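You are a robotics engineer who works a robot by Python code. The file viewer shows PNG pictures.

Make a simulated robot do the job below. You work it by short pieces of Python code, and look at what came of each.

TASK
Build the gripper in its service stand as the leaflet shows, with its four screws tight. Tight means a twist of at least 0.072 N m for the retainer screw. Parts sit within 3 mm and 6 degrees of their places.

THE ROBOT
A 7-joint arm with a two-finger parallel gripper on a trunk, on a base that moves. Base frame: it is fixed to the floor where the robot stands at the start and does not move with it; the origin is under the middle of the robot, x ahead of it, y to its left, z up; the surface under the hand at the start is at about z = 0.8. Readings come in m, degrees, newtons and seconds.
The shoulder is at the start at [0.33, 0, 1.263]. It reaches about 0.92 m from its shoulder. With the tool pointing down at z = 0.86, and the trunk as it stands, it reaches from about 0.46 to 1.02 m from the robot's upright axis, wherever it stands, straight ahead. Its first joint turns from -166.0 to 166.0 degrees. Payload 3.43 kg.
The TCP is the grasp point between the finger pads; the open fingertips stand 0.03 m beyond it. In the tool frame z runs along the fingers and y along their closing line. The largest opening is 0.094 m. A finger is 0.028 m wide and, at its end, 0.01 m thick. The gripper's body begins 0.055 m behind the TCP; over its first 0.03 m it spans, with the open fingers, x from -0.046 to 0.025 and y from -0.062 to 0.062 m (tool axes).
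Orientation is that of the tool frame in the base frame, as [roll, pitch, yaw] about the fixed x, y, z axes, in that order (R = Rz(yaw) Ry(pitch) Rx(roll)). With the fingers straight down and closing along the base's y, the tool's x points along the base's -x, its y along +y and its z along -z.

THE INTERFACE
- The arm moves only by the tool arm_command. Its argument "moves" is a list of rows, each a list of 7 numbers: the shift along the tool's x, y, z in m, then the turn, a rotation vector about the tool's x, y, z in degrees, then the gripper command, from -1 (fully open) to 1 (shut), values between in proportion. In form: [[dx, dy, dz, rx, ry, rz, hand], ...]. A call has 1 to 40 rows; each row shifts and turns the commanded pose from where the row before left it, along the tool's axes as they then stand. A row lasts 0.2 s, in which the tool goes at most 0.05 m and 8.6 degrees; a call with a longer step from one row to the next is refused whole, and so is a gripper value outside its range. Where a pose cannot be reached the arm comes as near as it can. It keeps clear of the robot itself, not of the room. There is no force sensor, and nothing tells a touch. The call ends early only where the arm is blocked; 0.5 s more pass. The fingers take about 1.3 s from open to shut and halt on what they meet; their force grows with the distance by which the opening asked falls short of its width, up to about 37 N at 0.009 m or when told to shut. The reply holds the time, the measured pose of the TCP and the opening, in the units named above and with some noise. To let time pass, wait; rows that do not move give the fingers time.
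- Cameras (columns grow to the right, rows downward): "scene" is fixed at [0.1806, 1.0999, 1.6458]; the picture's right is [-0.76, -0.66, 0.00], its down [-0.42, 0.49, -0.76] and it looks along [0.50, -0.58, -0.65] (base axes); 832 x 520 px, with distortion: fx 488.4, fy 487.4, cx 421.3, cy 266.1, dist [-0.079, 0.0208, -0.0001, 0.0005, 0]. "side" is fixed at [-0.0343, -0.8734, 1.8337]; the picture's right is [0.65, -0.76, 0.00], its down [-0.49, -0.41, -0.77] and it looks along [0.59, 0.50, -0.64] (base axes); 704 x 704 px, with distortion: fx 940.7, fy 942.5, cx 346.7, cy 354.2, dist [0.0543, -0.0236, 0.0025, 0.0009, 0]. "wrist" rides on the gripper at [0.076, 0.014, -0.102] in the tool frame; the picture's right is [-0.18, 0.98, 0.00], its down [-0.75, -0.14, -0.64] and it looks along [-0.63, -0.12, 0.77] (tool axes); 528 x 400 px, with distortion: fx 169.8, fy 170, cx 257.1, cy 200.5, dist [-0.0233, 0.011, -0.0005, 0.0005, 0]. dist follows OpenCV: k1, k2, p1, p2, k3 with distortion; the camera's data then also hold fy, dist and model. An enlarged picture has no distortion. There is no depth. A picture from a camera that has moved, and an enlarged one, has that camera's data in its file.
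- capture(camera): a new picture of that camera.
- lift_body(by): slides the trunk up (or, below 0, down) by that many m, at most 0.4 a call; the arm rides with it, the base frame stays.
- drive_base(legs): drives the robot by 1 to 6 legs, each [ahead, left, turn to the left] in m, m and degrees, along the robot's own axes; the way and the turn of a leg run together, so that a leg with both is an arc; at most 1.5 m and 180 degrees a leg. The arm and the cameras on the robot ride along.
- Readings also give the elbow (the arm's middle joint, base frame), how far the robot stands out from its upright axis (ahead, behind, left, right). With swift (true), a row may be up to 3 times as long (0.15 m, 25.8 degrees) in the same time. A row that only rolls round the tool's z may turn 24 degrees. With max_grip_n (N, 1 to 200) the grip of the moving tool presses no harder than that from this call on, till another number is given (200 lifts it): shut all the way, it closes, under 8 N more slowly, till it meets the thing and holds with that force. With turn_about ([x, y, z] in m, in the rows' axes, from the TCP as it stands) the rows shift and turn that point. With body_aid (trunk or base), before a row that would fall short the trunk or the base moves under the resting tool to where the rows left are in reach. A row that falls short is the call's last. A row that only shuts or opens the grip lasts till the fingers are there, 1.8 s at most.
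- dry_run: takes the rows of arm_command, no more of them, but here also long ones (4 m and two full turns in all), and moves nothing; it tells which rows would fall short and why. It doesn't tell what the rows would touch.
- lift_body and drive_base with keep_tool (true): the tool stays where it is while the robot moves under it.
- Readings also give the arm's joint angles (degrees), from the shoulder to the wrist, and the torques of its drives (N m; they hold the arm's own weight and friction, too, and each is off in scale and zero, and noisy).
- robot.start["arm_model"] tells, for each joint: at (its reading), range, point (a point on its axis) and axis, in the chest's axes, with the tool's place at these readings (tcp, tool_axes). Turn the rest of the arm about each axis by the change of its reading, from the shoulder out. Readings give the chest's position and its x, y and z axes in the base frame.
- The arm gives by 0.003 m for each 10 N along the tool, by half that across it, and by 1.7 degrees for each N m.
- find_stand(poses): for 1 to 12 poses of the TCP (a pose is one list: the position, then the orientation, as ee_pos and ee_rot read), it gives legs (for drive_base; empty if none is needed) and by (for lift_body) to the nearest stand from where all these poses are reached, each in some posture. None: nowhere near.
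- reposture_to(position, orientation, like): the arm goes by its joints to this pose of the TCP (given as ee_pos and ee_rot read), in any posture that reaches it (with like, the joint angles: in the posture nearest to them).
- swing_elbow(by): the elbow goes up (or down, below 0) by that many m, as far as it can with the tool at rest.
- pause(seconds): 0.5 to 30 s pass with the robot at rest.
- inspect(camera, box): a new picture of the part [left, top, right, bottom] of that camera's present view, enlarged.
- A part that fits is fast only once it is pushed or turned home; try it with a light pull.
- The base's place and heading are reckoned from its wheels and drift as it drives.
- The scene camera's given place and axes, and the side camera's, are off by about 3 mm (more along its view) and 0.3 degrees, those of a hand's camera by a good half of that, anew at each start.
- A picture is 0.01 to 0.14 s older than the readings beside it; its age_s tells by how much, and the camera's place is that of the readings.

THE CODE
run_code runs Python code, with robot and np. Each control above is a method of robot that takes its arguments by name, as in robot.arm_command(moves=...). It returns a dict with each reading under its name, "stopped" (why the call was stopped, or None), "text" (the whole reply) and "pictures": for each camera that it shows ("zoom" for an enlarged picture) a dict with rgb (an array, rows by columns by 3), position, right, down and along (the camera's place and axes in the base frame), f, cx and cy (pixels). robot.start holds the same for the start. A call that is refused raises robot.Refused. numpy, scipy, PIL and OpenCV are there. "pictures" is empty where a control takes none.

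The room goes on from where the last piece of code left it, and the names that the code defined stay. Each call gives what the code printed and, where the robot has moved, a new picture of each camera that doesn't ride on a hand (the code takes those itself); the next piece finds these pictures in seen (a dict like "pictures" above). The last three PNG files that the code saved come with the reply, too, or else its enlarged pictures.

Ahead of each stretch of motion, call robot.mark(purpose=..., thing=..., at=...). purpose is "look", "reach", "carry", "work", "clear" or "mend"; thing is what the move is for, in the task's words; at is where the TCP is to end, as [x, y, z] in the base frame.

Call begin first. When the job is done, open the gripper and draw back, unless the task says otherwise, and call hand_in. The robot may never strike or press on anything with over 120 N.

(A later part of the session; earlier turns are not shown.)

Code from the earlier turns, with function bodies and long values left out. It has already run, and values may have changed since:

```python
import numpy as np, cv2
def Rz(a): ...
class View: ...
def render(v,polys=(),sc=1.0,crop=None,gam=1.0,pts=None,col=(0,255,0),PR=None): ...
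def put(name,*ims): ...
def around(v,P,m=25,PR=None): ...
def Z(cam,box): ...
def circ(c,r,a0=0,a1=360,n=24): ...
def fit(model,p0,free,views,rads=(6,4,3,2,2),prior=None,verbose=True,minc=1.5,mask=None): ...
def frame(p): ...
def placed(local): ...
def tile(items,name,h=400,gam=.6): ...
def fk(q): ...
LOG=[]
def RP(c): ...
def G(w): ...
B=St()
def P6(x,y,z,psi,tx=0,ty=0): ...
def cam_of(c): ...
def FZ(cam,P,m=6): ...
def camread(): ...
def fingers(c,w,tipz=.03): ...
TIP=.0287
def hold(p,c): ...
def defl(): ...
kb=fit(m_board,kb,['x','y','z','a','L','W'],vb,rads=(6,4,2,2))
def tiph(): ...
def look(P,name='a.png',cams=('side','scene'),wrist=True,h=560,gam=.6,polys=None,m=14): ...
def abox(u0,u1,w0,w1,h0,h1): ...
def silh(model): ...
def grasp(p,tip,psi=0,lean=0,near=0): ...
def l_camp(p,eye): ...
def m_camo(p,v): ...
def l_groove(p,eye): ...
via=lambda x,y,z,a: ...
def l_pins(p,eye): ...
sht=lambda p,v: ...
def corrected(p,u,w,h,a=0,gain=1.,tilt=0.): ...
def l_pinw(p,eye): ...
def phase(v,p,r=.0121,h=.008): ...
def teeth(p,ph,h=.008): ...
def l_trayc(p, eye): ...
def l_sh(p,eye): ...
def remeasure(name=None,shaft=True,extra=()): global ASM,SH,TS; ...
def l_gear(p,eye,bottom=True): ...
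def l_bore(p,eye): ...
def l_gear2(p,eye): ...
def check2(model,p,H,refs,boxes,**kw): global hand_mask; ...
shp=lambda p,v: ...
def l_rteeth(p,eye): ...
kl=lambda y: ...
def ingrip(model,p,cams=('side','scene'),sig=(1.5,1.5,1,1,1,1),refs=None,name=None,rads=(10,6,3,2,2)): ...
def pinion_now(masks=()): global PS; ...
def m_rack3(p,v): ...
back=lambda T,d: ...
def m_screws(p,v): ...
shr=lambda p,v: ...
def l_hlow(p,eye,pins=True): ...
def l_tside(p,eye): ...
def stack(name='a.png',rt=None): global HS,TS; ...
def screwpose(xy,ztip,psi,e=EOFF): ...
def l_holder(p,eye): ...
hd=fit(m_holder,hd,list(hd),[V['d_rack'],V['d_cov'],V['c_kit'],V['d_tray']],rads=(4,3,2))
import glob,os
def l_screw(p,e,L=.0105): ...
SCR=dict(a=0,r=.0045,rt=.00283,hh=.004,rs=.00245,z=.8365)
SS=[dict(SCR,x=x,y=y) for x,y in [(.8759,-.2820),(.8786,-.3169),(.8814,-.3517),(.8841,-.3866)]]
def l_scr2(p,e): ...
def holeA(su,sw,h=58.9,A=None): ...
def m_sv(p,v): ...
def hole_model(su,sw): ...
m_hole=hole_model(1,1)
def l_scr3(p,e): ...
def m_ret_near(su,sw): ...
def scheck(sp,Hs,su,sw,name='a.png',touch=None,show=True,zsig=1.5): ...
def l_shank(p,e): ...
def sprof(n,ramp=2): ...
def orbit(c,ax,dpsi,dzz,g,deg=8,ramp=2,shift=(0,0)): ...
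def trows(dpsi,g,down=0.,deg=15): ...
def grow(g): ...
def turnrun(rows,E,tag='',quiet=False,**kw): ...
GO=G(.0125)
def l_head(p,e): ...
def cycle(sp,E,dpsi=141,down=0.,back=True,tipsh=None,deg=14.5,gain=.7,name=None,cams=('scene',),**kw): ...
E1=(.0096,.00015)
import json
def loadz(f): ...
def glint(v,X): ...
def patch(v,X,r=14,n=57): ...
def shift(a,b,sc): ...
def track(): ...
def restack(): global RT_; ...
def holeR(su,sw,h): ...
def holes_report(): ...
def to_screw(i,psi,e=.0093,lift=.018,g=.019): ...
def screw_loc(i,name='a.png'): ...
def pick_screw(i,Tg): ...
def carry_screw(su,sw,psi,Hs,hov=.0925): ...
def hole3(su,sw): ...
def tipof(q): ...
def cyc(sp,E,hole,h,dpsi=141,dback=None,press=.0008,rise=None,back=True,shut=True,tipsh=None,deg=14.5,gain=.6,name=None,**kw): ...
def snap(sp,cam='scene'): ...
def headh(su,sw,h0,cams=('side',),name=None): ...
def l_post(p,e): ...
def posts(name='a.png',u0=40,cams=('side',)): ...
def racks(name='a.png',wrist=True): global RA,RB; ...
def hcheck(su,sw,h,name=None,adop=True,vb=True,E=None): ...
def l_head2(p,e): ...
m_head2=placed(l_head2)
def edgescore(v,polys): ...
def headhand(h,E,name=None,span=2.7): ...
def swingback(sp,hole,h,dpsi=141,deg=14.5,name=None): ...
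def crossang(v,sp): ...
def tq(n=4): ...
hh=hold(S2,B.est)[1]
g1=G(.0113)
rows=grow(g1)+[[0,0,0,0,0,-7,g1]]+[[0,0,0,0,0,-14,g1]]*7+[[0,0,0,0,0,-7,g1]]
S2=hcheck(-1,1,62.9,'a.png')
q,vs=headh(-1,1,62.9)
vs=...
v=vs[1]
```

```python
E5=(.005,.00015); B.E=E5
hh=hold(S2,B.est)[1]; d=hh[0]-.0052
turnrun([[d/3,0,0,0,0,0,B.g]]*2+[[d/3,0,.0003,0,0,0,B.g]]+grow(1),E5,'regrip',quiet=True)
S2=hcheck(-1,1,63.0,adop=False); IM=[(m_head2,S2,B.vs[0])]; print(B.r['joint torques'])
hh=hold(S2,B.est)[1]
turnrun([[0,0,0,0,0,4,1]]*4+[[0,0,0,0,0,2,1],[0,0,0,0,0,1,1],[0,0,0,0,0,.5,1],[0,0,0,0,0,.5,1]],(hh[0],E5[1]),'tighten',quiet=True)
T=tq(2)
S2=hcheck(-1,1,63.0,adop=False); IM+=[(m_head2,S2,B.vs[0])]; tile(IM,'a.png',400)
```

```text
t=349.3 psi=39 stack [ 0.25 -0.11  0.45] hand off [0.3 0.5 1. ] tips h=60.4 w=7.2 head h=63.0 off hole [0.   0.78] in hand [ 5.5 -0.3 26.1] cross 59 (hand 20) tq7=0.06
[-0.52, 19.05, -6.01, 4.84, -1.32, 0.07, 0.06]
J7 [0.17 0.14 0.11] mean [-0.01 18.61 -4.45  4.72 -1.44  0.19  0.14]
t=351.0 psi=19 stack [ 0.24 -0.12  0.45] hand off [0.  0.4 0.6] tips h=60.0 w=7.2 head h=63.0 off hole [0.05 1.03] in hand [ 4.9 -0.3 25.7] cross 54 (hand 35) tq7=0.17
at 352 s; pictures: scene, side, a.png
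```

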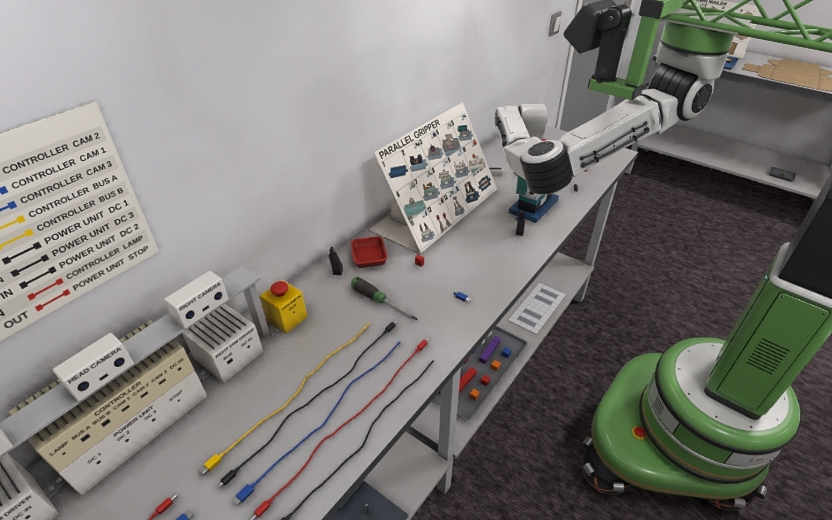

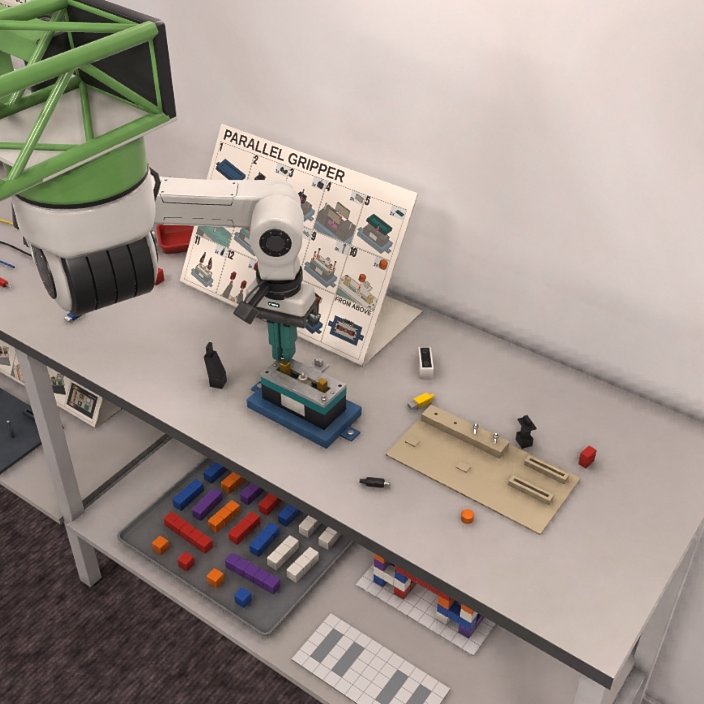

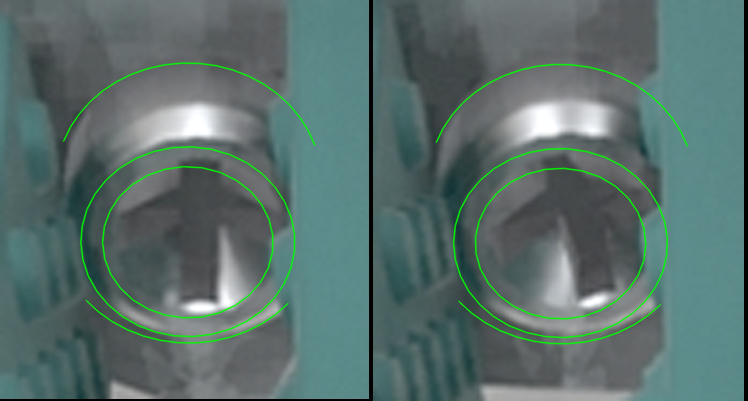

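```python
hh=hold(S2,B.est)[1]; R_=[]
for k in range(8):
    t0=B.r['time']; turnrun([[0,0,0,0,0,1.0,1]]*2,(hh[0],E5[1]),'measure',quiet=True); R_.append([B.r['time']-t0,B.read[3]-B.cmd[3],B.r['joint angles'][6],*B.r['joint torques'][4:]])
R_=np.array(R_); print(R_.round(2)); print(R_.mean(0).round(3))
S2=hcheck(-1,1,63.0,adop=False); IM+=[(m_head2,S2,B.vs[0])]; tile(IM,'a.png',400)
```

```text
[[  1.7   -0.35 -67.4   -1.47   0.16   0.1 ]
 [  0.6    0.15 -65.9   -1.81   0.2    0.16]
 [  1.1   -0.45 -63.4   -0.09   0.3    0.11]
 [  0.7   -0.25 -62.    -0.76   0.6    0.14]
 [  0.5   -0.05 -60.3   -0.8    0.57   0.17]
 [  0.7   -0.35 -58.4   -1.8    0.12   0.16]
 [  0.9   -0.45 -56.4   -0.96   0.14   0.09]
 [  0.6   -0.15 -54.6   -1.13   0.32   0.1 ]]
[  0.85   -0.242 -61.05   -1.102   0.301   0.129]
t=357.8 psi=3 stack [ 0.21 -0.1   0.47] hand off [0.1 0.3 0.5] tips h=59.9 w=7.1 head h=63.0 off hole [0.13 0.69] in hand [ 5.1 -0.2 25.6] cross 43 (hand 40) tq7=0.1
at 358 s; pictures: scene, side, a.png
```

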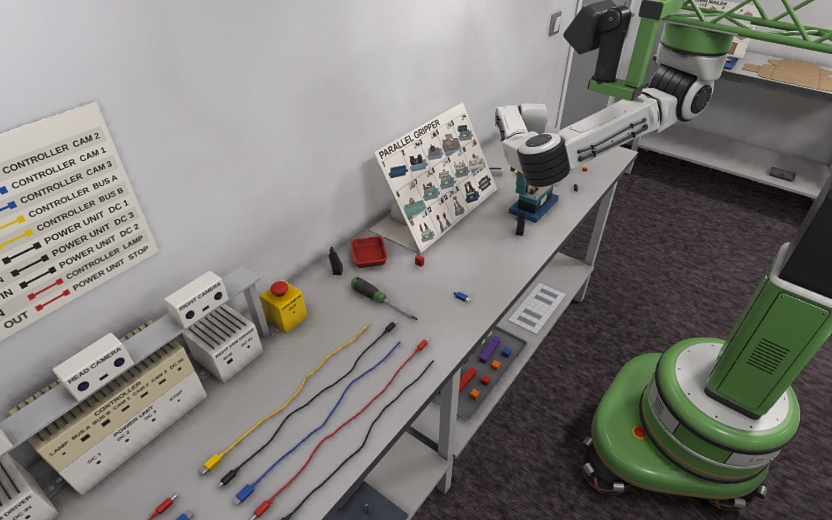

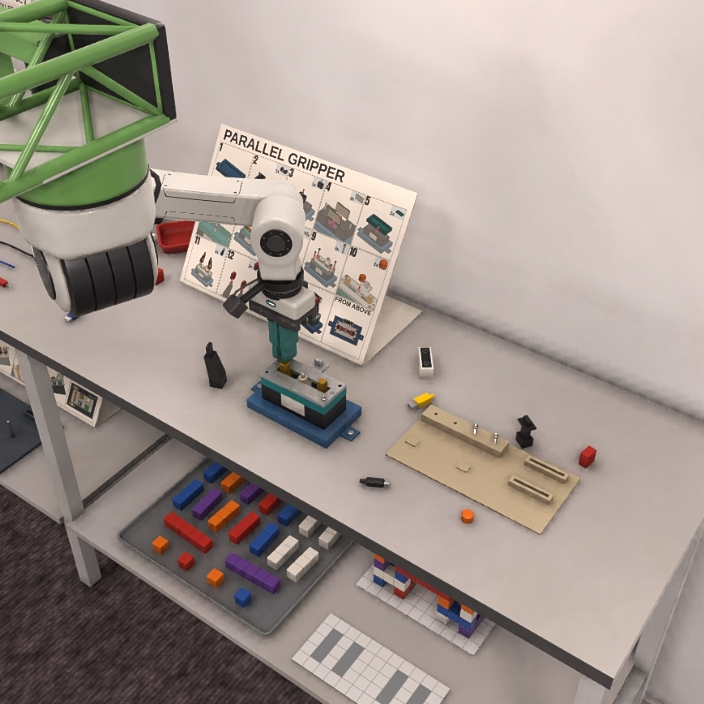

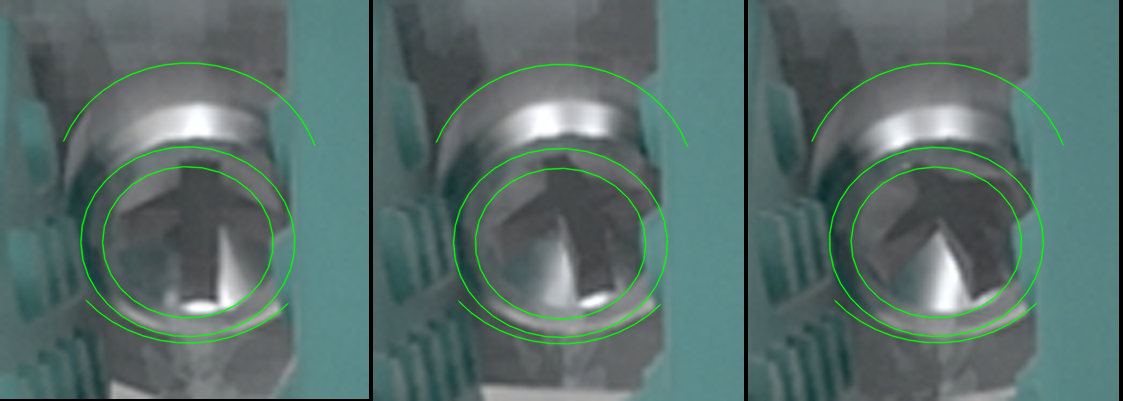

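```python
R1_=R_.copy(); robot.mark(purpose='look',thing='retainer screw',at=[float(x) for x in B.est[:3]])
turnrun(grow(GO),(hh[0],E5[1]),'open',quiet=True); R_=[]
for k in range(8):
    t0=B.r['time']; turnrun([[0,0,0,0,0,1.0,GO]]*2,(hh[0],E5[1]),'measure',quiet=True); R_.append([B.r['time']-t0,B.read[3]-B.cmd[3],B.r['joint angles'][6],*B.r['joint torques'][4:]])
R_=np.array(R_); print(R_.round(2)); print(R_.mean(0).round(3))
S2=hcheck(-1,1,63.0,'a.png')
print(np.sort([l['tq'][6] for l in LOG if l['tag'] not in('measure','tighten')]))
```

```text
[[  0.7   -0.35 -52.7   -1.27   0.43   0.1 ]
 [  0.7   -0.35 -50.8   -1.26   0.47   0.08]
 [  0.7   -0.05 -48.9   -1.25   0.44   0.15]
 [  0.8   -0.25 -47.4   -1.25   0.18   0.  ]
 [  0.9   -0.25 -45.4   -1.19   0.44   0.05]
 [  0.7   -0.15 -43.6   -1.38   0.44   0.06]
 [  0.7   -0.25 -41.8   -1.32   0.44   0.09]
 [  1.    -0.25 -39.7   -1.3    0.15   0.  ]]
[  0.775  -0.242 -46.288  -1.278   0.374   0.066]
t=364.7 psi=-13 stack [ 0.19 -0.07  0.51] hand off [ 0.2  0.2 -0.7] tips h=58.7 w=12.3 head h=63.0 off hole [-0.3  0.4] in hand [ 5.6  0.1 24.4] cross 24 (hand 37) tq7=0.0
[-0.1  -0.03 -0.03 -0.03 -0.03 -0.02 -0.02 -0.01 -0.01 -0.01 -0.01 -0.01 -0.01 -0.01 -0.01 -0.01  0.    0.    0.    0.    0.    0.01  0.01  0.01  0.01  0.01  0.01  0.01
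  0.01  0.02  0.02  0.02  0.02  0.02  0.03  0.03  0.03  0.03  0.03  0.03  0.03  0.03  0.03  0.04  0.04  0.04  0.04  0.04  0.04  0.04  0.05  0.05  0.05  0.05  0.05  0.05
  0.05  0.05  0.05  0.05  0.05  0.05  0.05  0.05  0.05  0.05  0.06  0.06  0.06  0.06  0.06  0.06  0.06  0.07  0.07  0.07  0.07  0.08  0.08  0.08  0.09  0.09  0.09  0.09
  0.09  0.09  0.09  0.09  0.09  0.09  0.09  0.09  0.09  0.09  0.09  0.09  0.1   0.1   0.1   0.1   0.1   0.1   0.1   0.11  0.11  0.11  0.11  0.11  0.11  0.11  0.12  0.12
  0.12  0.12  0.13  0.13  0.13  0.13  0.13  0.13  0.14  0.14  0.14  0.14  0.14  0.14  0.15  0.15  0.16  0.17  0.17  0.2   0.21]
at 365 s; pictures: scene, side, a.png
```

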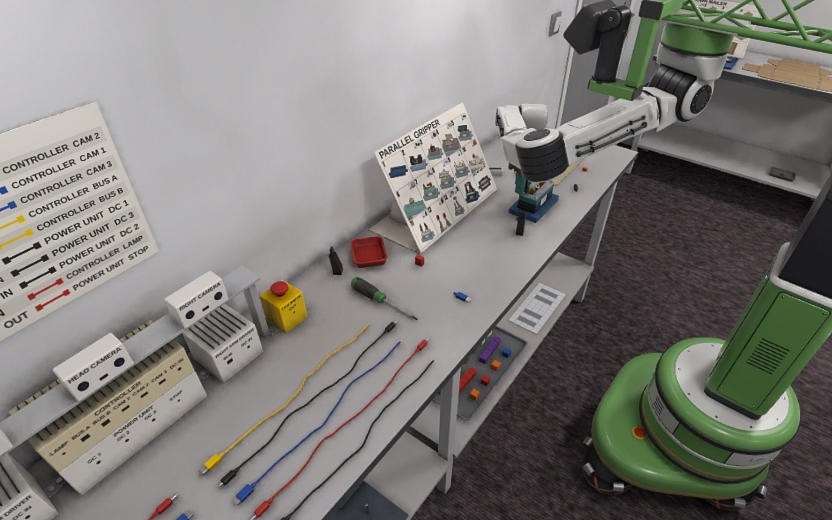

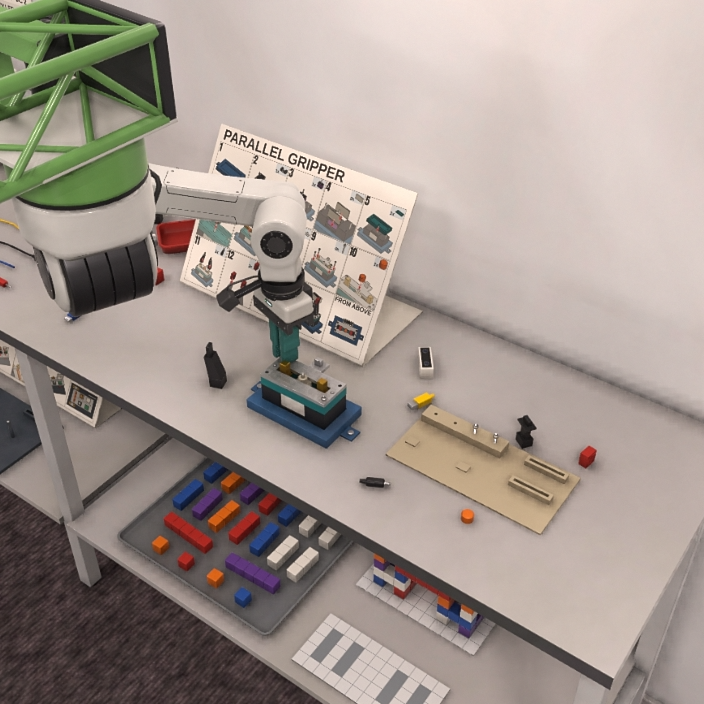

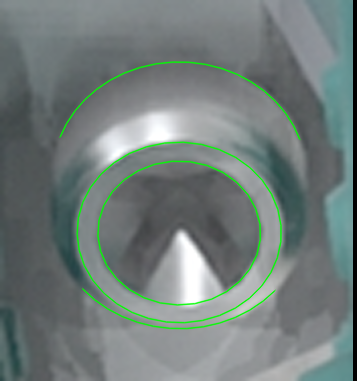

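```python
vd=Z('scene',[335,255,474-0,342]); 
vd=Z('scene',[325,255,464,342]); put('a.png',render(vd,[],2.2,[80,60,680,460],.6))
P=[circ((SS[0]['x'],SS[0]['y'],.8215),.006),circ((SS[1]['x'],SS[1]['y'],.8215),.006)]
v=FZ('side',P); v.m=None
for s in SS[:2]: ho=fit(m_hole,dict(x=s['x'],y=s['y'],z=.8215,a=0,r=.0028),['x','y','r'],[v],rads=(4,3,2))
put('b.png',render(v,[],3,around(v,P,60),.7))
print({k:v for k,v in hd.items() if k!='_pts'}); print({k:v for k,v in kb.items() if k!='_pts'})
```

```text
x=875.91(0.07) y=-282.07(0.06) r=2.68(0.04) | n [30] med 0.07
x=878.62(0.06) y=-316.92(0.05) r=2.68(0.04) | n [30] med 0.03
{'x': np.float64(0.8798481177703258), 'y': np.float64(-0.3339091562283686), 'z': np.float64(0.8215059444941964), 'a': np.float64(-85.5721531391139), 'L': np.float64(0.13969074356953512), 'W': np.float64(0.027926697078128705)}
{'x': np.float64(0.8424026776680454), 'y': np.float64(-0.3919221987090902), 'z': np.float64(0.8070695612046531), 'a': np.float64(-85.55000318153128), 'L': np.float64(0.25925791334364484), 'W': np.float64(0.13010124584863747)}
at 365 s; pictures: a.png, b.png
```

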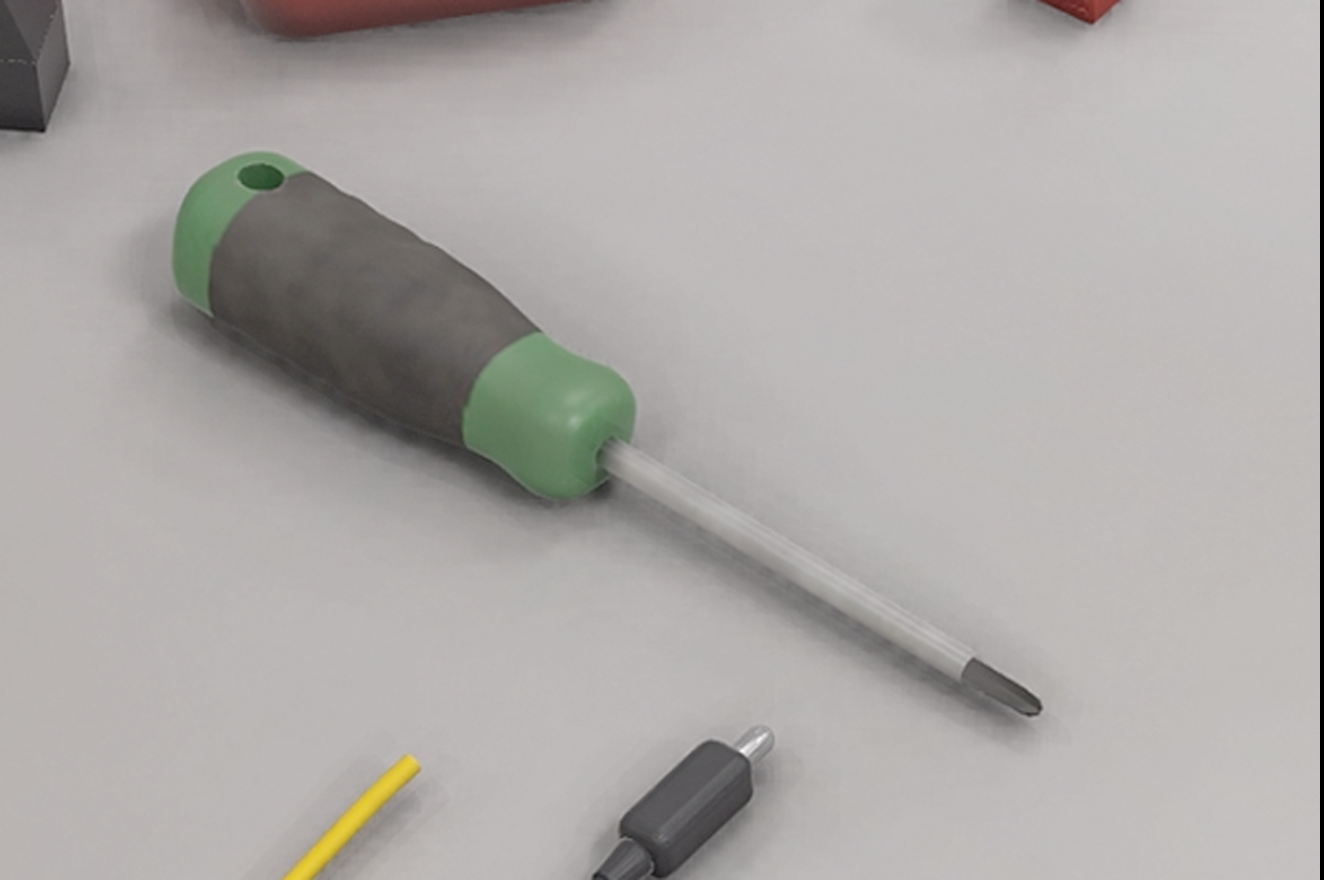

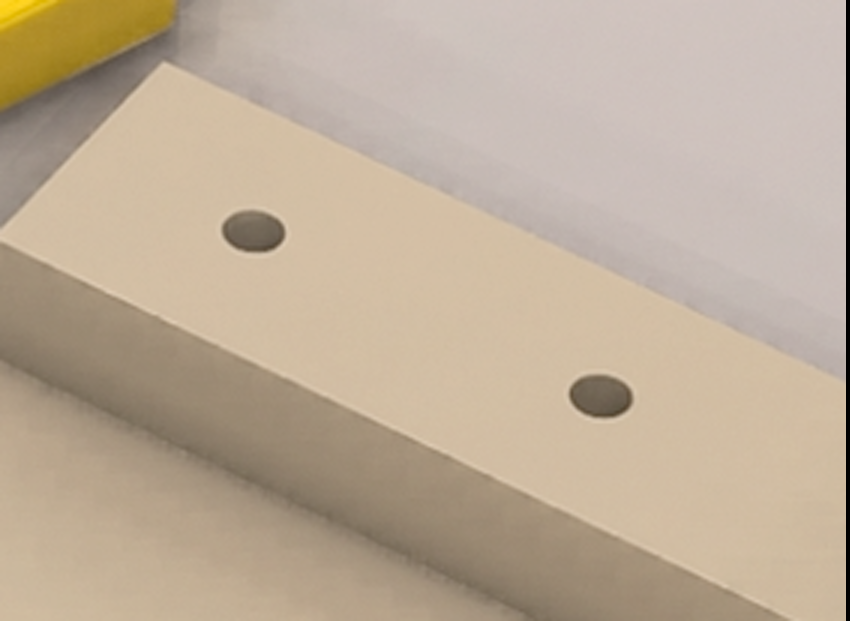

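```python
def headimg():
    """the same small box of the hand camera: where the head is against the fingers"""
    v=Z('wrist',BOX); return v
X=B.est[:3]+RP(B.est)@np.array([.0055,0,.026]); q=B.wfull.proj(X,PR=cam_of(B.est)); BOX=[q[0]-44,q[1]-33.3,q[0]+44,q[1]+33.3]
turnrun([[0,0,-.0014,0,0,0,GO]]+grow(1),E5,'grip',quiet=True)
S2=hcheck(-1,1,63.0); print(B.r['joint torques']); HI=[headimg()]
def hshift(a,b):
    c=B.vs_c; r=15; A=a.rgb.astype(np.float32).mean(2)[c[1]-r:c[1]+r,c[0]-r:c[0]+r]; Bm=b.rgb.astype(np.float32).mean(2)[c[1]-r:c[1]+r,c[0]-r:c[0]+r]
    return shift(np.ascontiguousarray(A),np.ascontiguousarray(Bm),1)
HI[0].pose=cam_of(B.est); B.vs_c=np.round(HI[0].proj(frame(S2)[1])).astype(int); print('px per mm of axial slip',HI[0].proj(frame(S2)[1]+[0,0,.001])-HI[0].proj(frame(S2)[1]))
for d in (.003,.0025):
    turnrun([[0,0,d/2,0,0,0,1]]*2,E5,'press',quiet=True); HI.append(headimg())
    print('t',B.r['time'],'defl',defl().round(1),'w',B.r['width'],B.r['joint torques'],'head shift px',hshift(HI[0],HI[-1]))
c=B.vs_c; put('a.png',*[render(v,[],5,[c[0]-40,c[1]-50,c[0]+40,c[1]+40],.6) for v in HI])
```

```text
t=366.2 psi=-13 stack [0.08 0.09 0.42] hand off [-0.8  0.4 -0.2] tips h=59.9 w=7.1 head h=63.0 off hole [0.18 0.52] in hand [ 4.2 -0.4 25.6] cross 35 (hand 48) tq7=0.08
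[0.36, 19.57, -6.74, 5.39, -1.75, 0.35, 0.08]
px per mm of axial slip [-0.0342  3.5401]
t 366.7 defl [-0.1 -0.1  2.9 -0.  -0.   0. ] w 0.0071 [0.27, 18.48, -5.03, 3.26, -1.0, 0.55, 0.13] head shift px [ 0.01 -0.02]
t 367.2 defl [-0.1 -0.1  5.4 -0.   0.1 -0.1] w 0.0071 [0.69, 16.68, -2.52, 3.62, -1.08, 0.62, 0.08] head shift px [0.11 0.03]
at 367 s; pictures: scene, side, a.png
```

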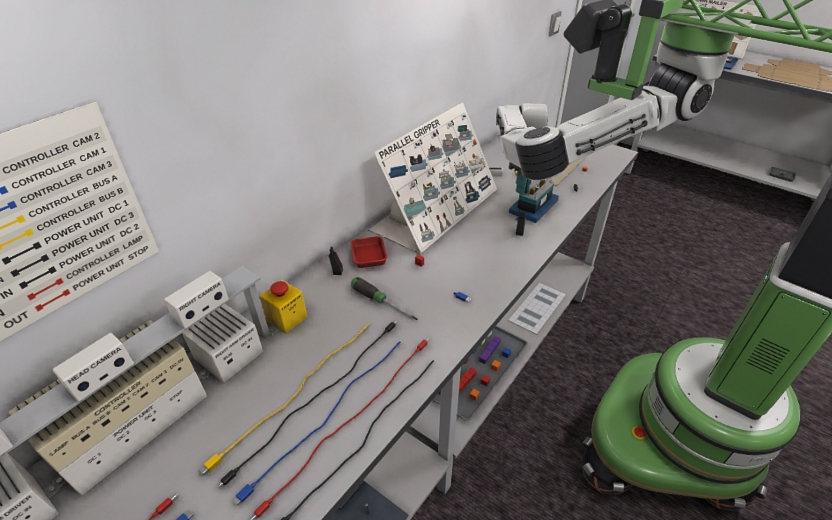

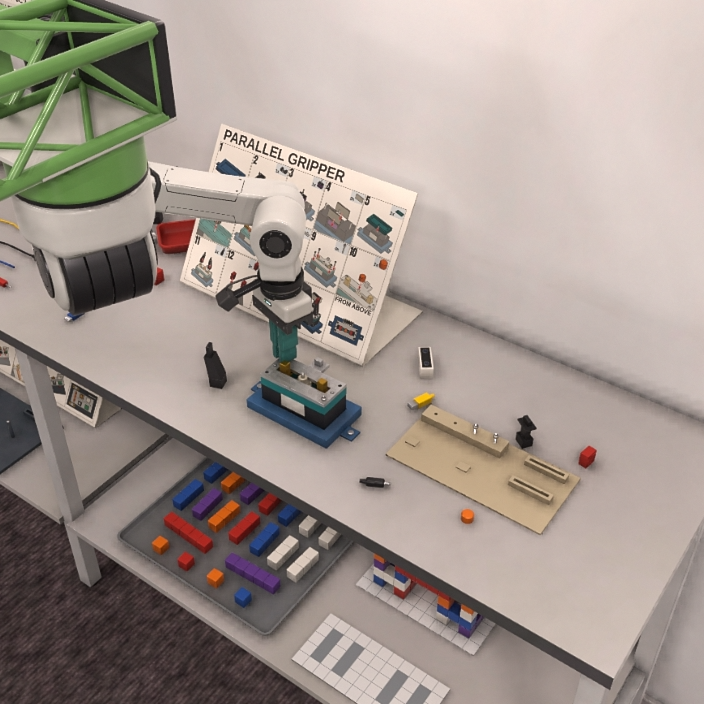

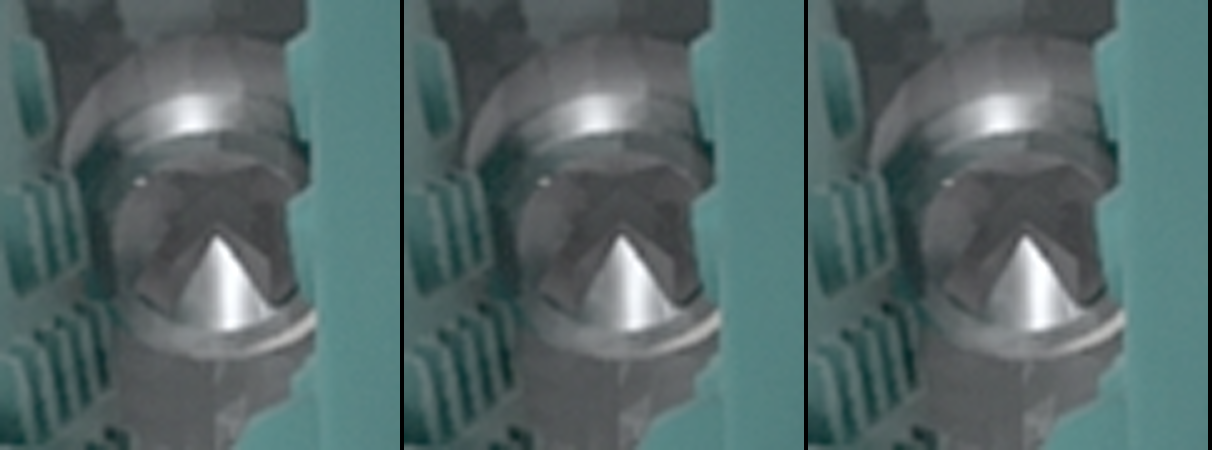

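```python
def jac_force(dq_tq):
    q=np.array(B.r['joint angles']); p0,R0,pts=fk(q); J=[]
    for i in range(7):
        qq=q.copy(); qq[i]+=.01; p,R,_=fk(qq); J.append((p-p0)/np.radians(.01))
    J=np.array(J); W=1/np.array([.4,.6,.5,.6,.15,.15,.05]); return np.linalg.lstsq(J*W[:,None],dq_tq*W,rcond=None)[0]
T0=np.mean([l['tq'] for l in LOG if l['tag']=='measure' and l['w']>.011][-4:],0); print(T0.round(2))
for l in LOG[-3:]: print(jac_force(l['tq']-T0).round(1))
for d in (.003,.003):
    turnrun([[0,0,d/2,0,0,0,1]]*2,E5,'press',quiet=True); HI.append(headimg())
    print('t',B.r['time'],'defl',defl().round(1),'w',B.r['width'],B.r['joint torques'],'force',jac_force(np.array(B.r['joint torques'])-T0).round(1),'head shift px',hshift(HI[0],HI[-1]))
c=B.vs_c; put('a.png',*[render(v,[],4,[c[0]-40,c[1]-50,c[0]+40,c[1]+40],.6) for v in HI])
vs=look(abox(-75,-35,0,40,56,72),'b.png',cams=('side','scene'),wrist=False,h=500,polys=lambda v:fingers(B.cmd+B.err+np.r_[defl()[:3]/1000,0,0,0],B.r['width'],TIP))
```

```text
[-0.06 20.25 -6.32  4.01 -1.3   0.37  0.05]
[-1.4 -1.3  2.1]
[ 0.4 -1.1 -6. ]
[ -1.5  -2.7 -12.7]
t 367.9 defl [-0.1  0.1  8.2 -0.   0.3 -0.1] w 0.0072 [1.72, 13.46, 0.12, 2.5, -0.2, 1.85, 0.03] force [  2.1  -6.8 -26.3] head shift px [0.27 0.15]
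t 368.4 defl [ 0.9 -0.3 10.1 -0.1  0.2  0.1] w 0.0069 [0.17, 13.92, 1.84, 1.67, 0.73, 1.28, 0.08] force [  2.3  -3.  -31.5] head shift px [0.42 1.53]
at 368 s; pictures: scene, side, a.png, b.png
```

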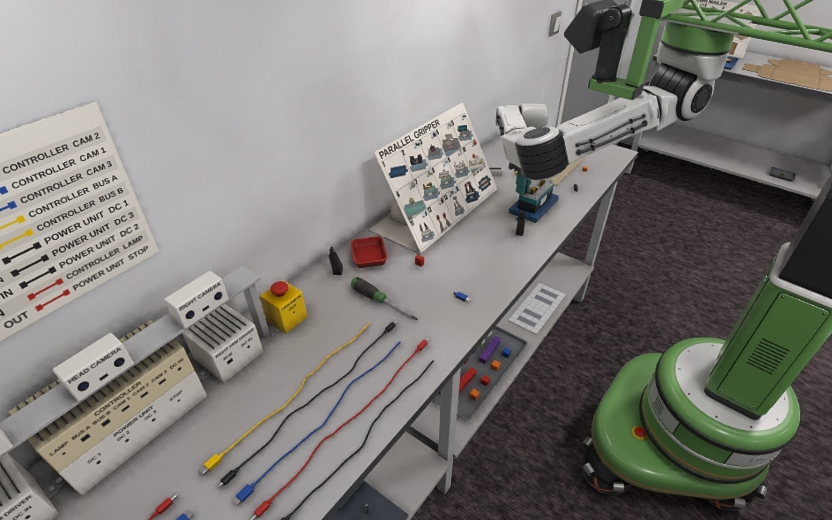

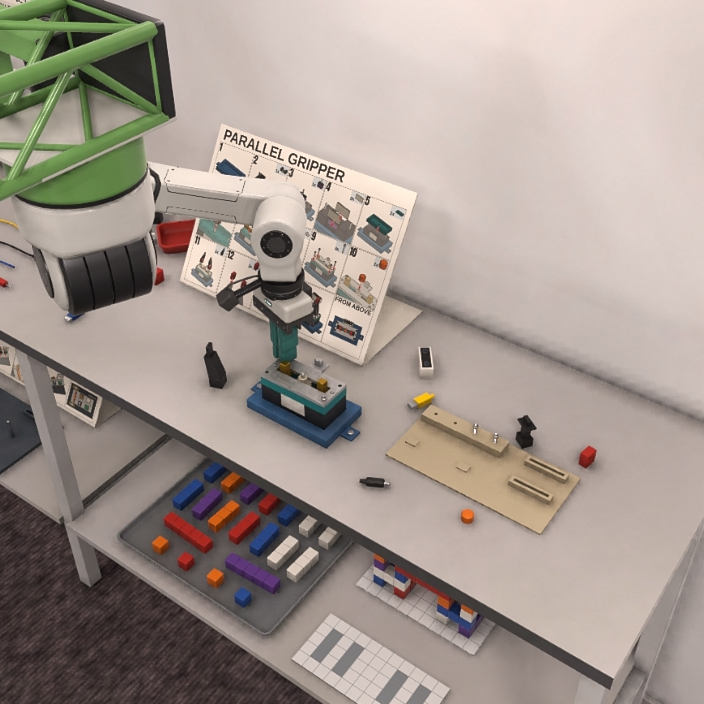

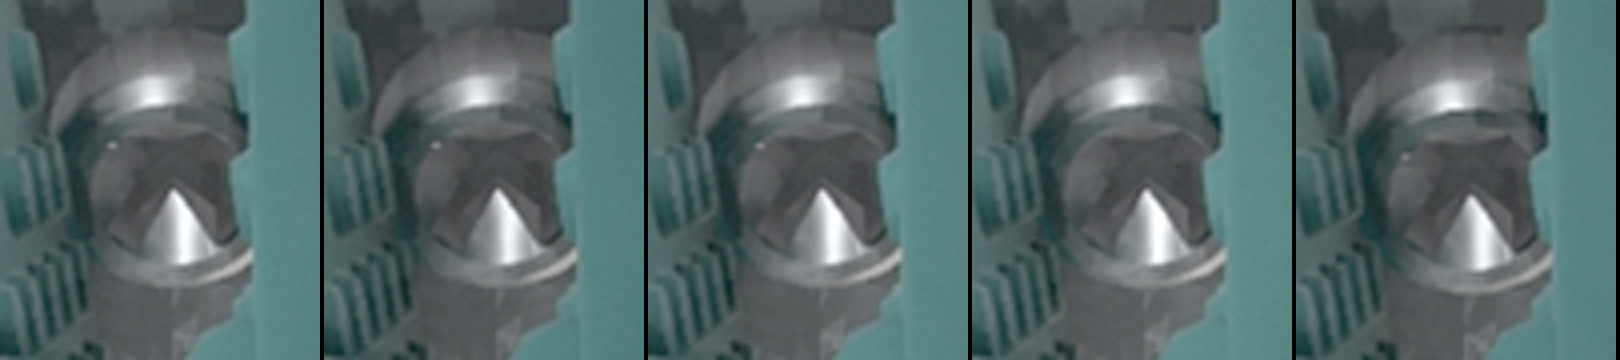

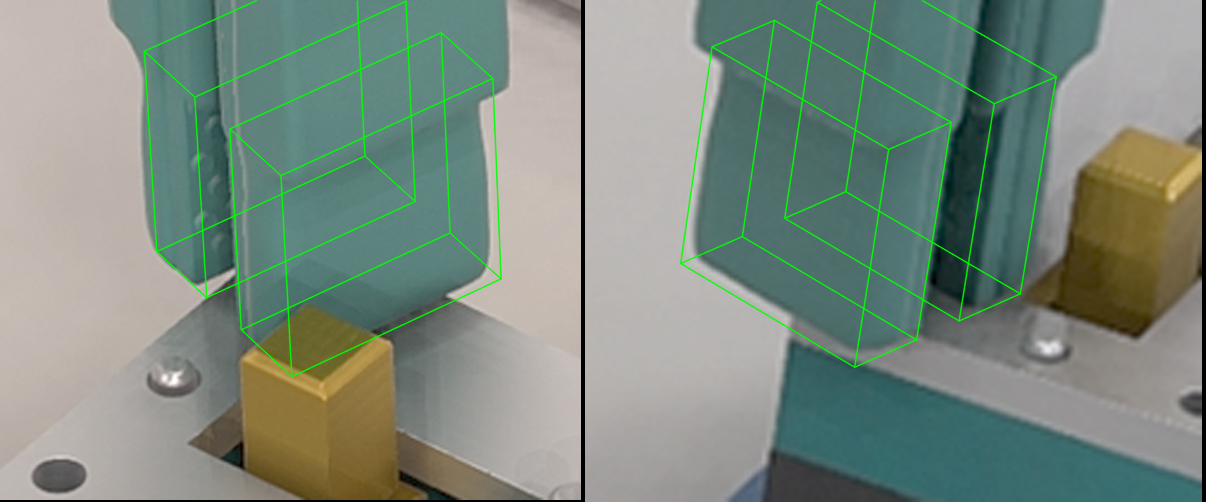

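```python
robot.mark(purpose='work',thing='retainer screw',at=[float(x) for x in B.est[:3]])
turnrun([[0,0,-.004,0,0,0,1]]*2+[[0,0,-.002,0,0,0,1],[0,0,-.0008,0,0,0,1]],E5,'ease',quiet=True); HI.append(headimg())
print('defl',defl().round(1),'force',jac_force(np.array(B.r['joint torques'])-T0).round(1),hshift(HI[0],HI[-1]),B.r['joint torques'][6])
R_=[]
for k in range(12):
    t0=B.r['time']; turnrun([[0,0,0,0,0,.25,1]],(.0043,E5[1]),'measure',quiet=True); F=jac_force(np.array(B.r['joint torques'])-T0)
    R_.append([B.r['time']-t0,B.read[3]-B.cmd[3],camread()[3]-B.cmd[3],B.r['joint angles'][6],B.r['joint torques'][6],*(F@RP(B.cmd))])
R_=np.array(R_); print(R_.round(2)); HI.append(headimg())
c=B.vs_c; put('a.png',*[render(v,[],5,[c[0]-40,c[1]-50,c[0]+40,c[1]+40],.6) for v in HI[-3:]])
```

```text
defl [ 0.9 -1.2  0.3 -0.1  0.3 -0.1] force [0.2 1.2 7.8] [1.22 1.27] 0.02
[[  0.5   -0.4   -0.46 -39.8    0.12   0.72   0.89  -6.72]
 [  0.5   -0.15  -0.14 -39.6    0.09   0.46   1.38  -3.7 ]
 [  0.6   -0.3   -0.39 -39.     0.08   1.48   1.92  -5.42]
 [  0.6   -0.05  -0.22 -39.4    0.13   1.64  -0.28  -5.56]
 [  0.5   -0.3   -0.35 -38.7    0.05   0.11  -0.04  -6.15]
 [  0.9   -0.45  -0.45 -38.4    0.07   1.43  -2.29  -2.83]
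 [  0.6   -0.2   -0.35 -38.4    0.09   1.16  -2.5   -3.21]
 [  0.5   -0.25  -0.47 -38.     0.15  -0.08  -1.98  -3.73]
 [  0.7   -0.3   -0.33 -38.     0.09   0.37   0.8   -5.23]
 [  0.5   -0.35  -0.44 -37.7    0.14   0.62   1.02  -6.5 ]
 [  0.2   -0.2   -0.25 -37.6    0.12   0.57   0.55  -6.27]
 [  0.5   -0.45  -0.42 -36.9    0.15   0.66   0.28  -7.61]]
at 377 s; pictures: scene, side, a.png
```

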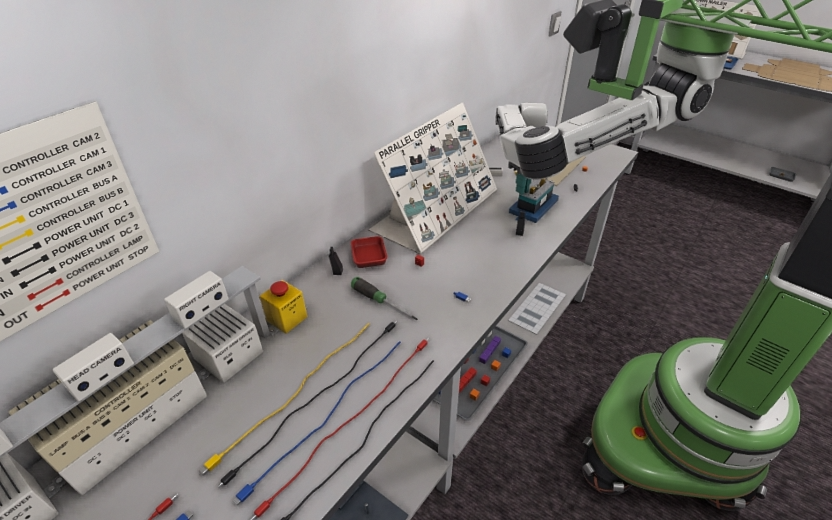

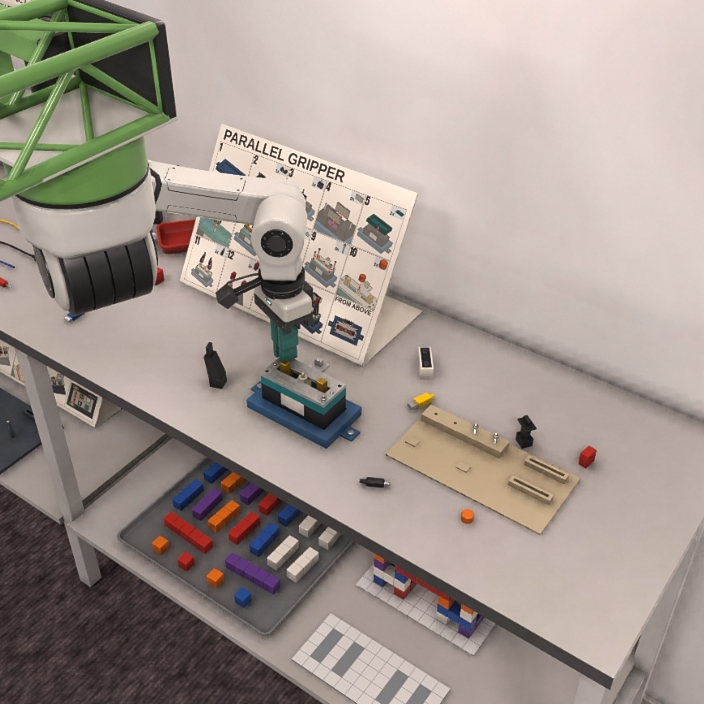

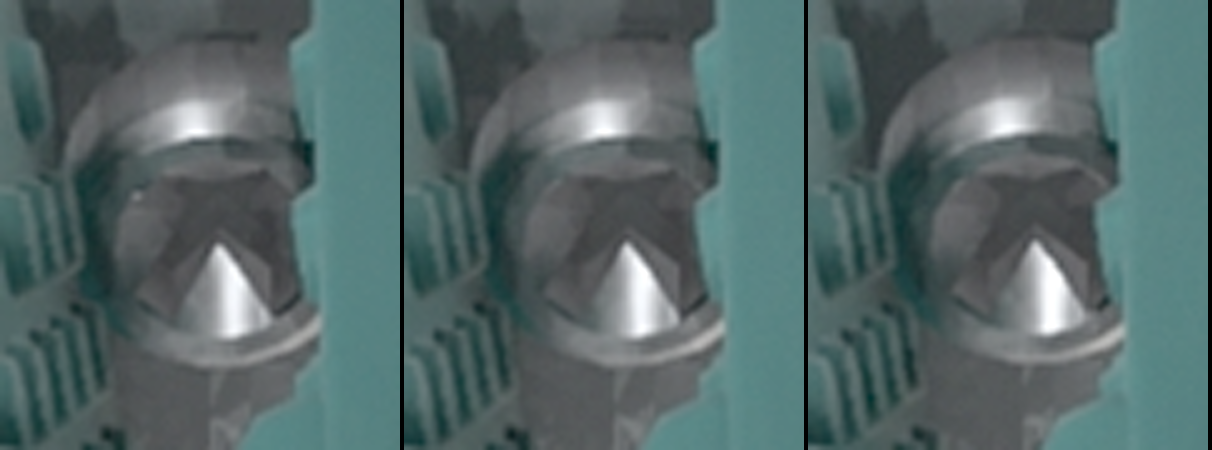

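```python
R2_=R_.copy(); robot.mark(purpose='look',thing='retainer screw',at=[float(x) for x in B.est[:3]])
turnrun(grow(GO),E5,'open',quiet=True); R_=[]
for k in range(12):
    t0=B.r['time']; turnrun([[0,0,0,0,0,.25,GO]],(.0043,E5[1]),'measure',quiet=True); F=jac_force(np.array(B.r['joint torques'])-T0)
    R_.append([B.r['time']-t0,B.read[3]-B.cmd[3],camread()[3]-B.cmd[3],B.r['joint angles'][6],B.r['joint torques'][6],*(F@RP(B.cmd))])
R3_=np.array(R_); print(R3_.round(2)); print('open',R3_[2:].mean(0).round(3),R3_[2:].std(0).round(3)); print('shut',R2_[2:].mean(0).round(3),R2_[2:].std(0).round(3))
S2=hcheck(-1,1,63.0,'a.png')
```

```text
[[  0.6   -0.2   -0.15 -37.     0.02   0.11   0.67  -1.75]
 [  0.4   -0.35  -0.32 -36.6    0.07  -0.33  -0.09  -0.43]
 [  0.2   -0.1   -0.11 -36.5    0.04  -0.11   0.21  -0.63]
 [  0.4   -0.45  -0.41 -36.     0.07  -0.1   -0.26  -0.14]
 [  0.2   -0.2   -0.18 -35.9   -0.03   0.04   0.49  -1.05]
 [  0.4   -0.45  -0.44 -35.5    0.09  -0.39   0.03  -1.64]
 [  0.3   -0.2   -0.19 -35.5    0.02   0.     0.28  -0.43]
 [  0.4   -0.35  -0.49 -35.     0.04  -0.2   -0.07  -0.02]
 [  0.2   -0.2   -0.29 -34.9    0.03   0.24   0.46   0.12]
 [  0.4   -0.35  -0.49 -34.4    0.05  -0.27  -0.13  -0.55]
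 [  0.2   -0.2   -0.27 -34.4    0.03   0.09   0.42  -0.56]
 [  0.4   -0.45  -0.51 -33.9    0.06  -0.33  -0.    -0.26]]
open [  0.31   -0.3    -0.34  -35.2     0.04   -0.103   0.142  -0.515] [0.094 0.123 0.139 0.781 0.031 0.189 0.253 0.493]
shut [  0.56   -0.289  -0.367 -38.21    0.107   0.796  -0.251  -5.251] [0.169 0.114 0.08  0.692 0.034 0.568 1.437 1.463]
t=382.3 psi=-19 stack [-0.39 -0.06  0.06] hand off [ 0.5 -0.4  0.3] tips h=59.5 w=12.1 head h=63.0 off hole [-0.26  0.33] in hand [ 5.1  0.5 25.2] cross 21 (hand 40) tq7=0.06
at 382 s; pictures: scene, side, a.png
```

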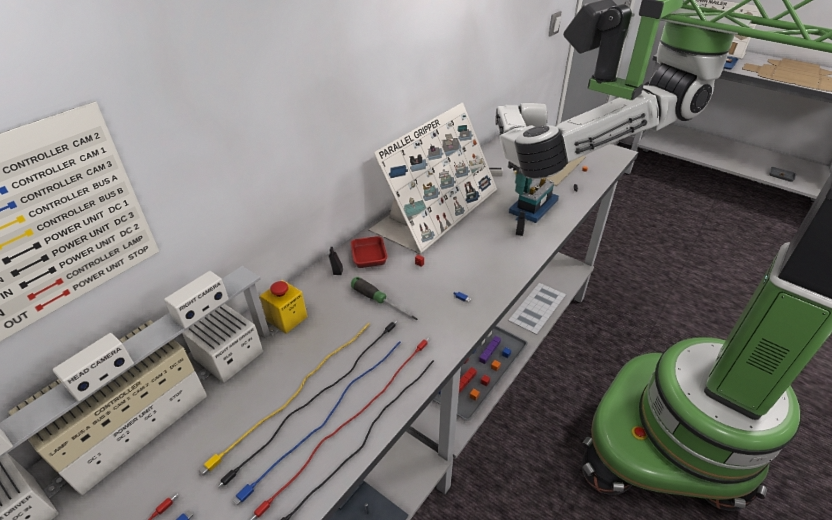

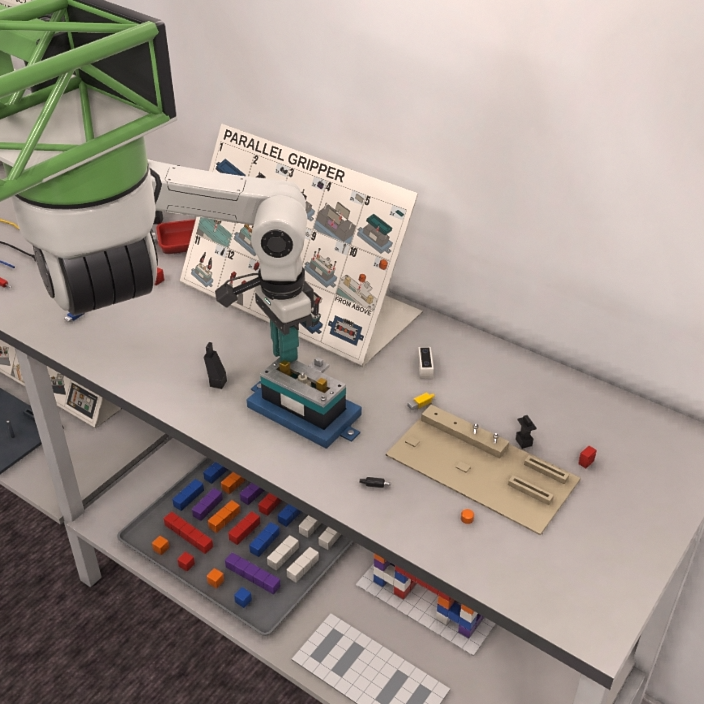

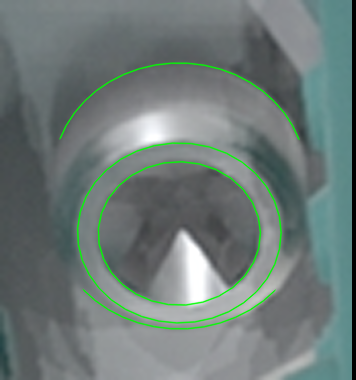

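```python
def l_cross(p,e):
    b=p.get('b',.0006); k=p.get('ak',1.0); o=[]
    for q in range(4):
        for s in(-1,1):
            y=np.linspace(b*1.25,np.sqrt(.00283**2-b*b)*.98,12); r=np.hypot(y,b); o.append(np.stack([y,0*y+s*b,-k*(.00283-r)],1)@Rz(90*q).T)
    return o
m_cross=placed(l_cross)
# all stored hand-camera zooms of screw 2 since it neared its seat
fs=sorted(glob.glob('pics/*_zoom.json'),key=lambda f:int(os.path.basename(f).split('_')[0]))[-260:]
Lp=np.array([l['cam'][0] for l in LOG]); ST=[]
for f in fs:
    j=json.load(open(f))
    if j['position'][2]<1.2 and j['f']>900:
        i=len(LOG)-1-int(np.argmin(np.linalg.norm(Lp[::-1]-j['position'],axis=1)))
        if LOG[i]['t']>330: ST.append((f,i))
print([(os.path.basename(f)[:4],LOG[i]['t'],round(LOG[i]['cmd'][3]),round(LOG[i]['w']*1000,1)) for f,i in ST])
def in_tool(f,i):
    """a stored zoom as a view of a tool standing at the origin with its commanded heading"""
    v=View('wrist',loadz(f)); c=P6(0,0,0,LOG[i]['cmd'][3]); v.pose=cam_of(c); return v,c
def fithead(v,c,e0,z0=.0253,span=4.):
    X=RP(c)@np.array([e0,0,z0]); sp=dict(SCR,x=X[0],y=X[1],z=X[2],ax=0,ay=0); P0=m_head2(sp,v); best=None; R=RP(c)
    for dx in np.arange(-span,span+.01,.2)/1000:
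        for dy in np.arange(-1.8,1.81,.2)/1000:
            d=R@np.array([dx,dy,0]); sc=edgescore(v,[P+d for P in P0])
            if best is None or sc>best[0]: best=(sc,d)
    q=fit(m_head2,dict(sp,x=sp['x']+best[1][0],y=sp['y']+best[1][1]),['x','y'],[v],rads=(1.5,1.5),verbose=False); q.pop('_pts'); return q
def crossfit(v,q,k=1.0,b=.0006):
    A=np.arange(0,90,1.5); sc=np.array([edgescore(v,m_cross(dict(q,a=a,ak=k,b=b),v)) for a in A]); sc=(np.roll(sc,1)+2*sc+np.roll(sc,-1))/4
    i=int(np.argmax(sc)); a,b_,c=sc[i-1],sc[i],sc[(i+1)%len(A)]; return (A[i]+1.5*.5*(a-c)/(a-2*b_+c))%90,b_
seen_t=set(); VV=[]
for f,i in ST:
    if LOG[i]['w']>.011 and LOG[i]['t'] not in seen_t:
        v,c=in_tool(f,i); qq=v.proj(RP(c)@np.array([.008,0,.0253]))
        if np.hypot(qq[0]-264,qq[1]-200)<60: seen_t.add(LOG[i]['t']); VV.append((LOG[i]['t'],v,fithead(v,c,.008)))
for k in(.6,.8,1,1.2):
    for b in(.0005,.0006,.0007): print(k,b,[(t,*np.round(crossfit(v,q,k,b),0).tolist()) for t,v,q in VV])
```

```text
[('1044', 330.7, 110, 13.0), ('1067', 334.8, -31, 7.8), ('1073', 334.8, -31, 7.8), ('1077', 334.8, -31, 7.8), ('1084', 338.1, 110, 12.4), ('1092', 341.1, -31, 7.6), ('1100', 342.4, -71, 7.5), ('1112', 343.9, -73, 7.2), ('1119', 347.9, 39, 11.5), ('1134', 347.9, 39, 11.5), ('1142', 349.3, 39, 7.2), ('1151', 351.0, 19, 7.2), ('1180', 357.8, 3, 7.1), ('1212', 364.7, -13, 12.3), ('1223', 366.7, -13, 7.1), ('1224', 366.7, -13, 7.1), ('1228', 366.7, -13, 7.1), ('1232', 367.2, -13, 7.1), ('1237', 367.9, -13, 7.2), ('1241', 368.4, -13, 6.9), ('1248', 370.0, -13, 6.9), ('1285', 376.6, -16, 6.8), ('1329', 382.3, -19, 12.1)]
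0.6 0.0005 [(330.7, 51.0, 19.0), (338.1, 12.0, 77.0), (347.9, 27.0, 116.0), (364.7, 46.0, 15.0), (382.3, 15.0, 28.0)]
0.6 0.0006 [(330.7, 56.0, 35.0), (338.1, 13.0, 46.0), (347.9, 23.0, 97.0), (364.7, 15.0, 7.0), (382.3, 14.0, 27.0)]
0.6 0.0007 [(330.7, 56.0, 60.0), (338.1, 19.0, 35.0), (347.9, 24.0, 86.0), (364.7, 24.0, 17.0), (382.3, 20.0, 14.0)]
0.8 0.0005 [(330.7, 55.0, 51.0), (338.1, 13.0, 71.0), (347.9, 26.0, 111.0), (364.7, 43.0, 26.0), (382.3, 15.0, 30.0)]
0.8 0.0006 [(330.7, 55.0, 81.0), (338.1, 9.0, 58.0), (347.9, 28.0, 110.0), (364.7, 25.0, 48.0), (382.3, 21.0, 35.0)]
0.8 0.0007 [(330.7, 57.0, 78.0), (338.1, 13.0, 54.0), (347.9, 25.0, 101.0), (364.7, 24.0, 57.0), (382.3, 20.0, 54.0)]
1 0.0005 [(330.7, 55.0, 105.0), (338.1, 13.0, 109.0), (347.9, 28.0, 149.0), (364.7, 26.0, 67.0), (382.3, 27.0, 57.0)]
1 0.0006 [(330.7, 56.0, 102.0), (338.1, 14.0, 100.0), (347.9, 27.0, 127.0), (364.7, 25.0, 92.0), (382.3, 21.0, 71.0)]
1 0.0007 [(330.7, 56.0, 102.0), (338.1, 16.0, 84.0), (347.9, 24.0, 115.0), (364.7, 24.0, 91.0), (382.3, 19.0, 82.0)]
1.2 0.0005 [(330.7, 55.0, 126.0), (338.1, 13.0, 116.0), (347.9, 28.0, 135.0), (364.7, 26.0, 94.0), (382.3, 26.0, 85.0)]
1.2 0.0006 [(330.7, 55.0, 134.0), (338.1, 15.0, 119.0), (347.9, 28.0, 124.0), (364.7, 26.0, 105.0), (382.3, 23.0, 93.0)]
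1.2 0.0007 [(330.7, 55.0, 128.0), (338.1, 16.0, 115.0), (347.9, 32.0, 123.0), (364.7, 25.0, 111.0), (382.3, 21.0, 99.0)]
at 382 s; pictures: none, as the robot has not moved
```

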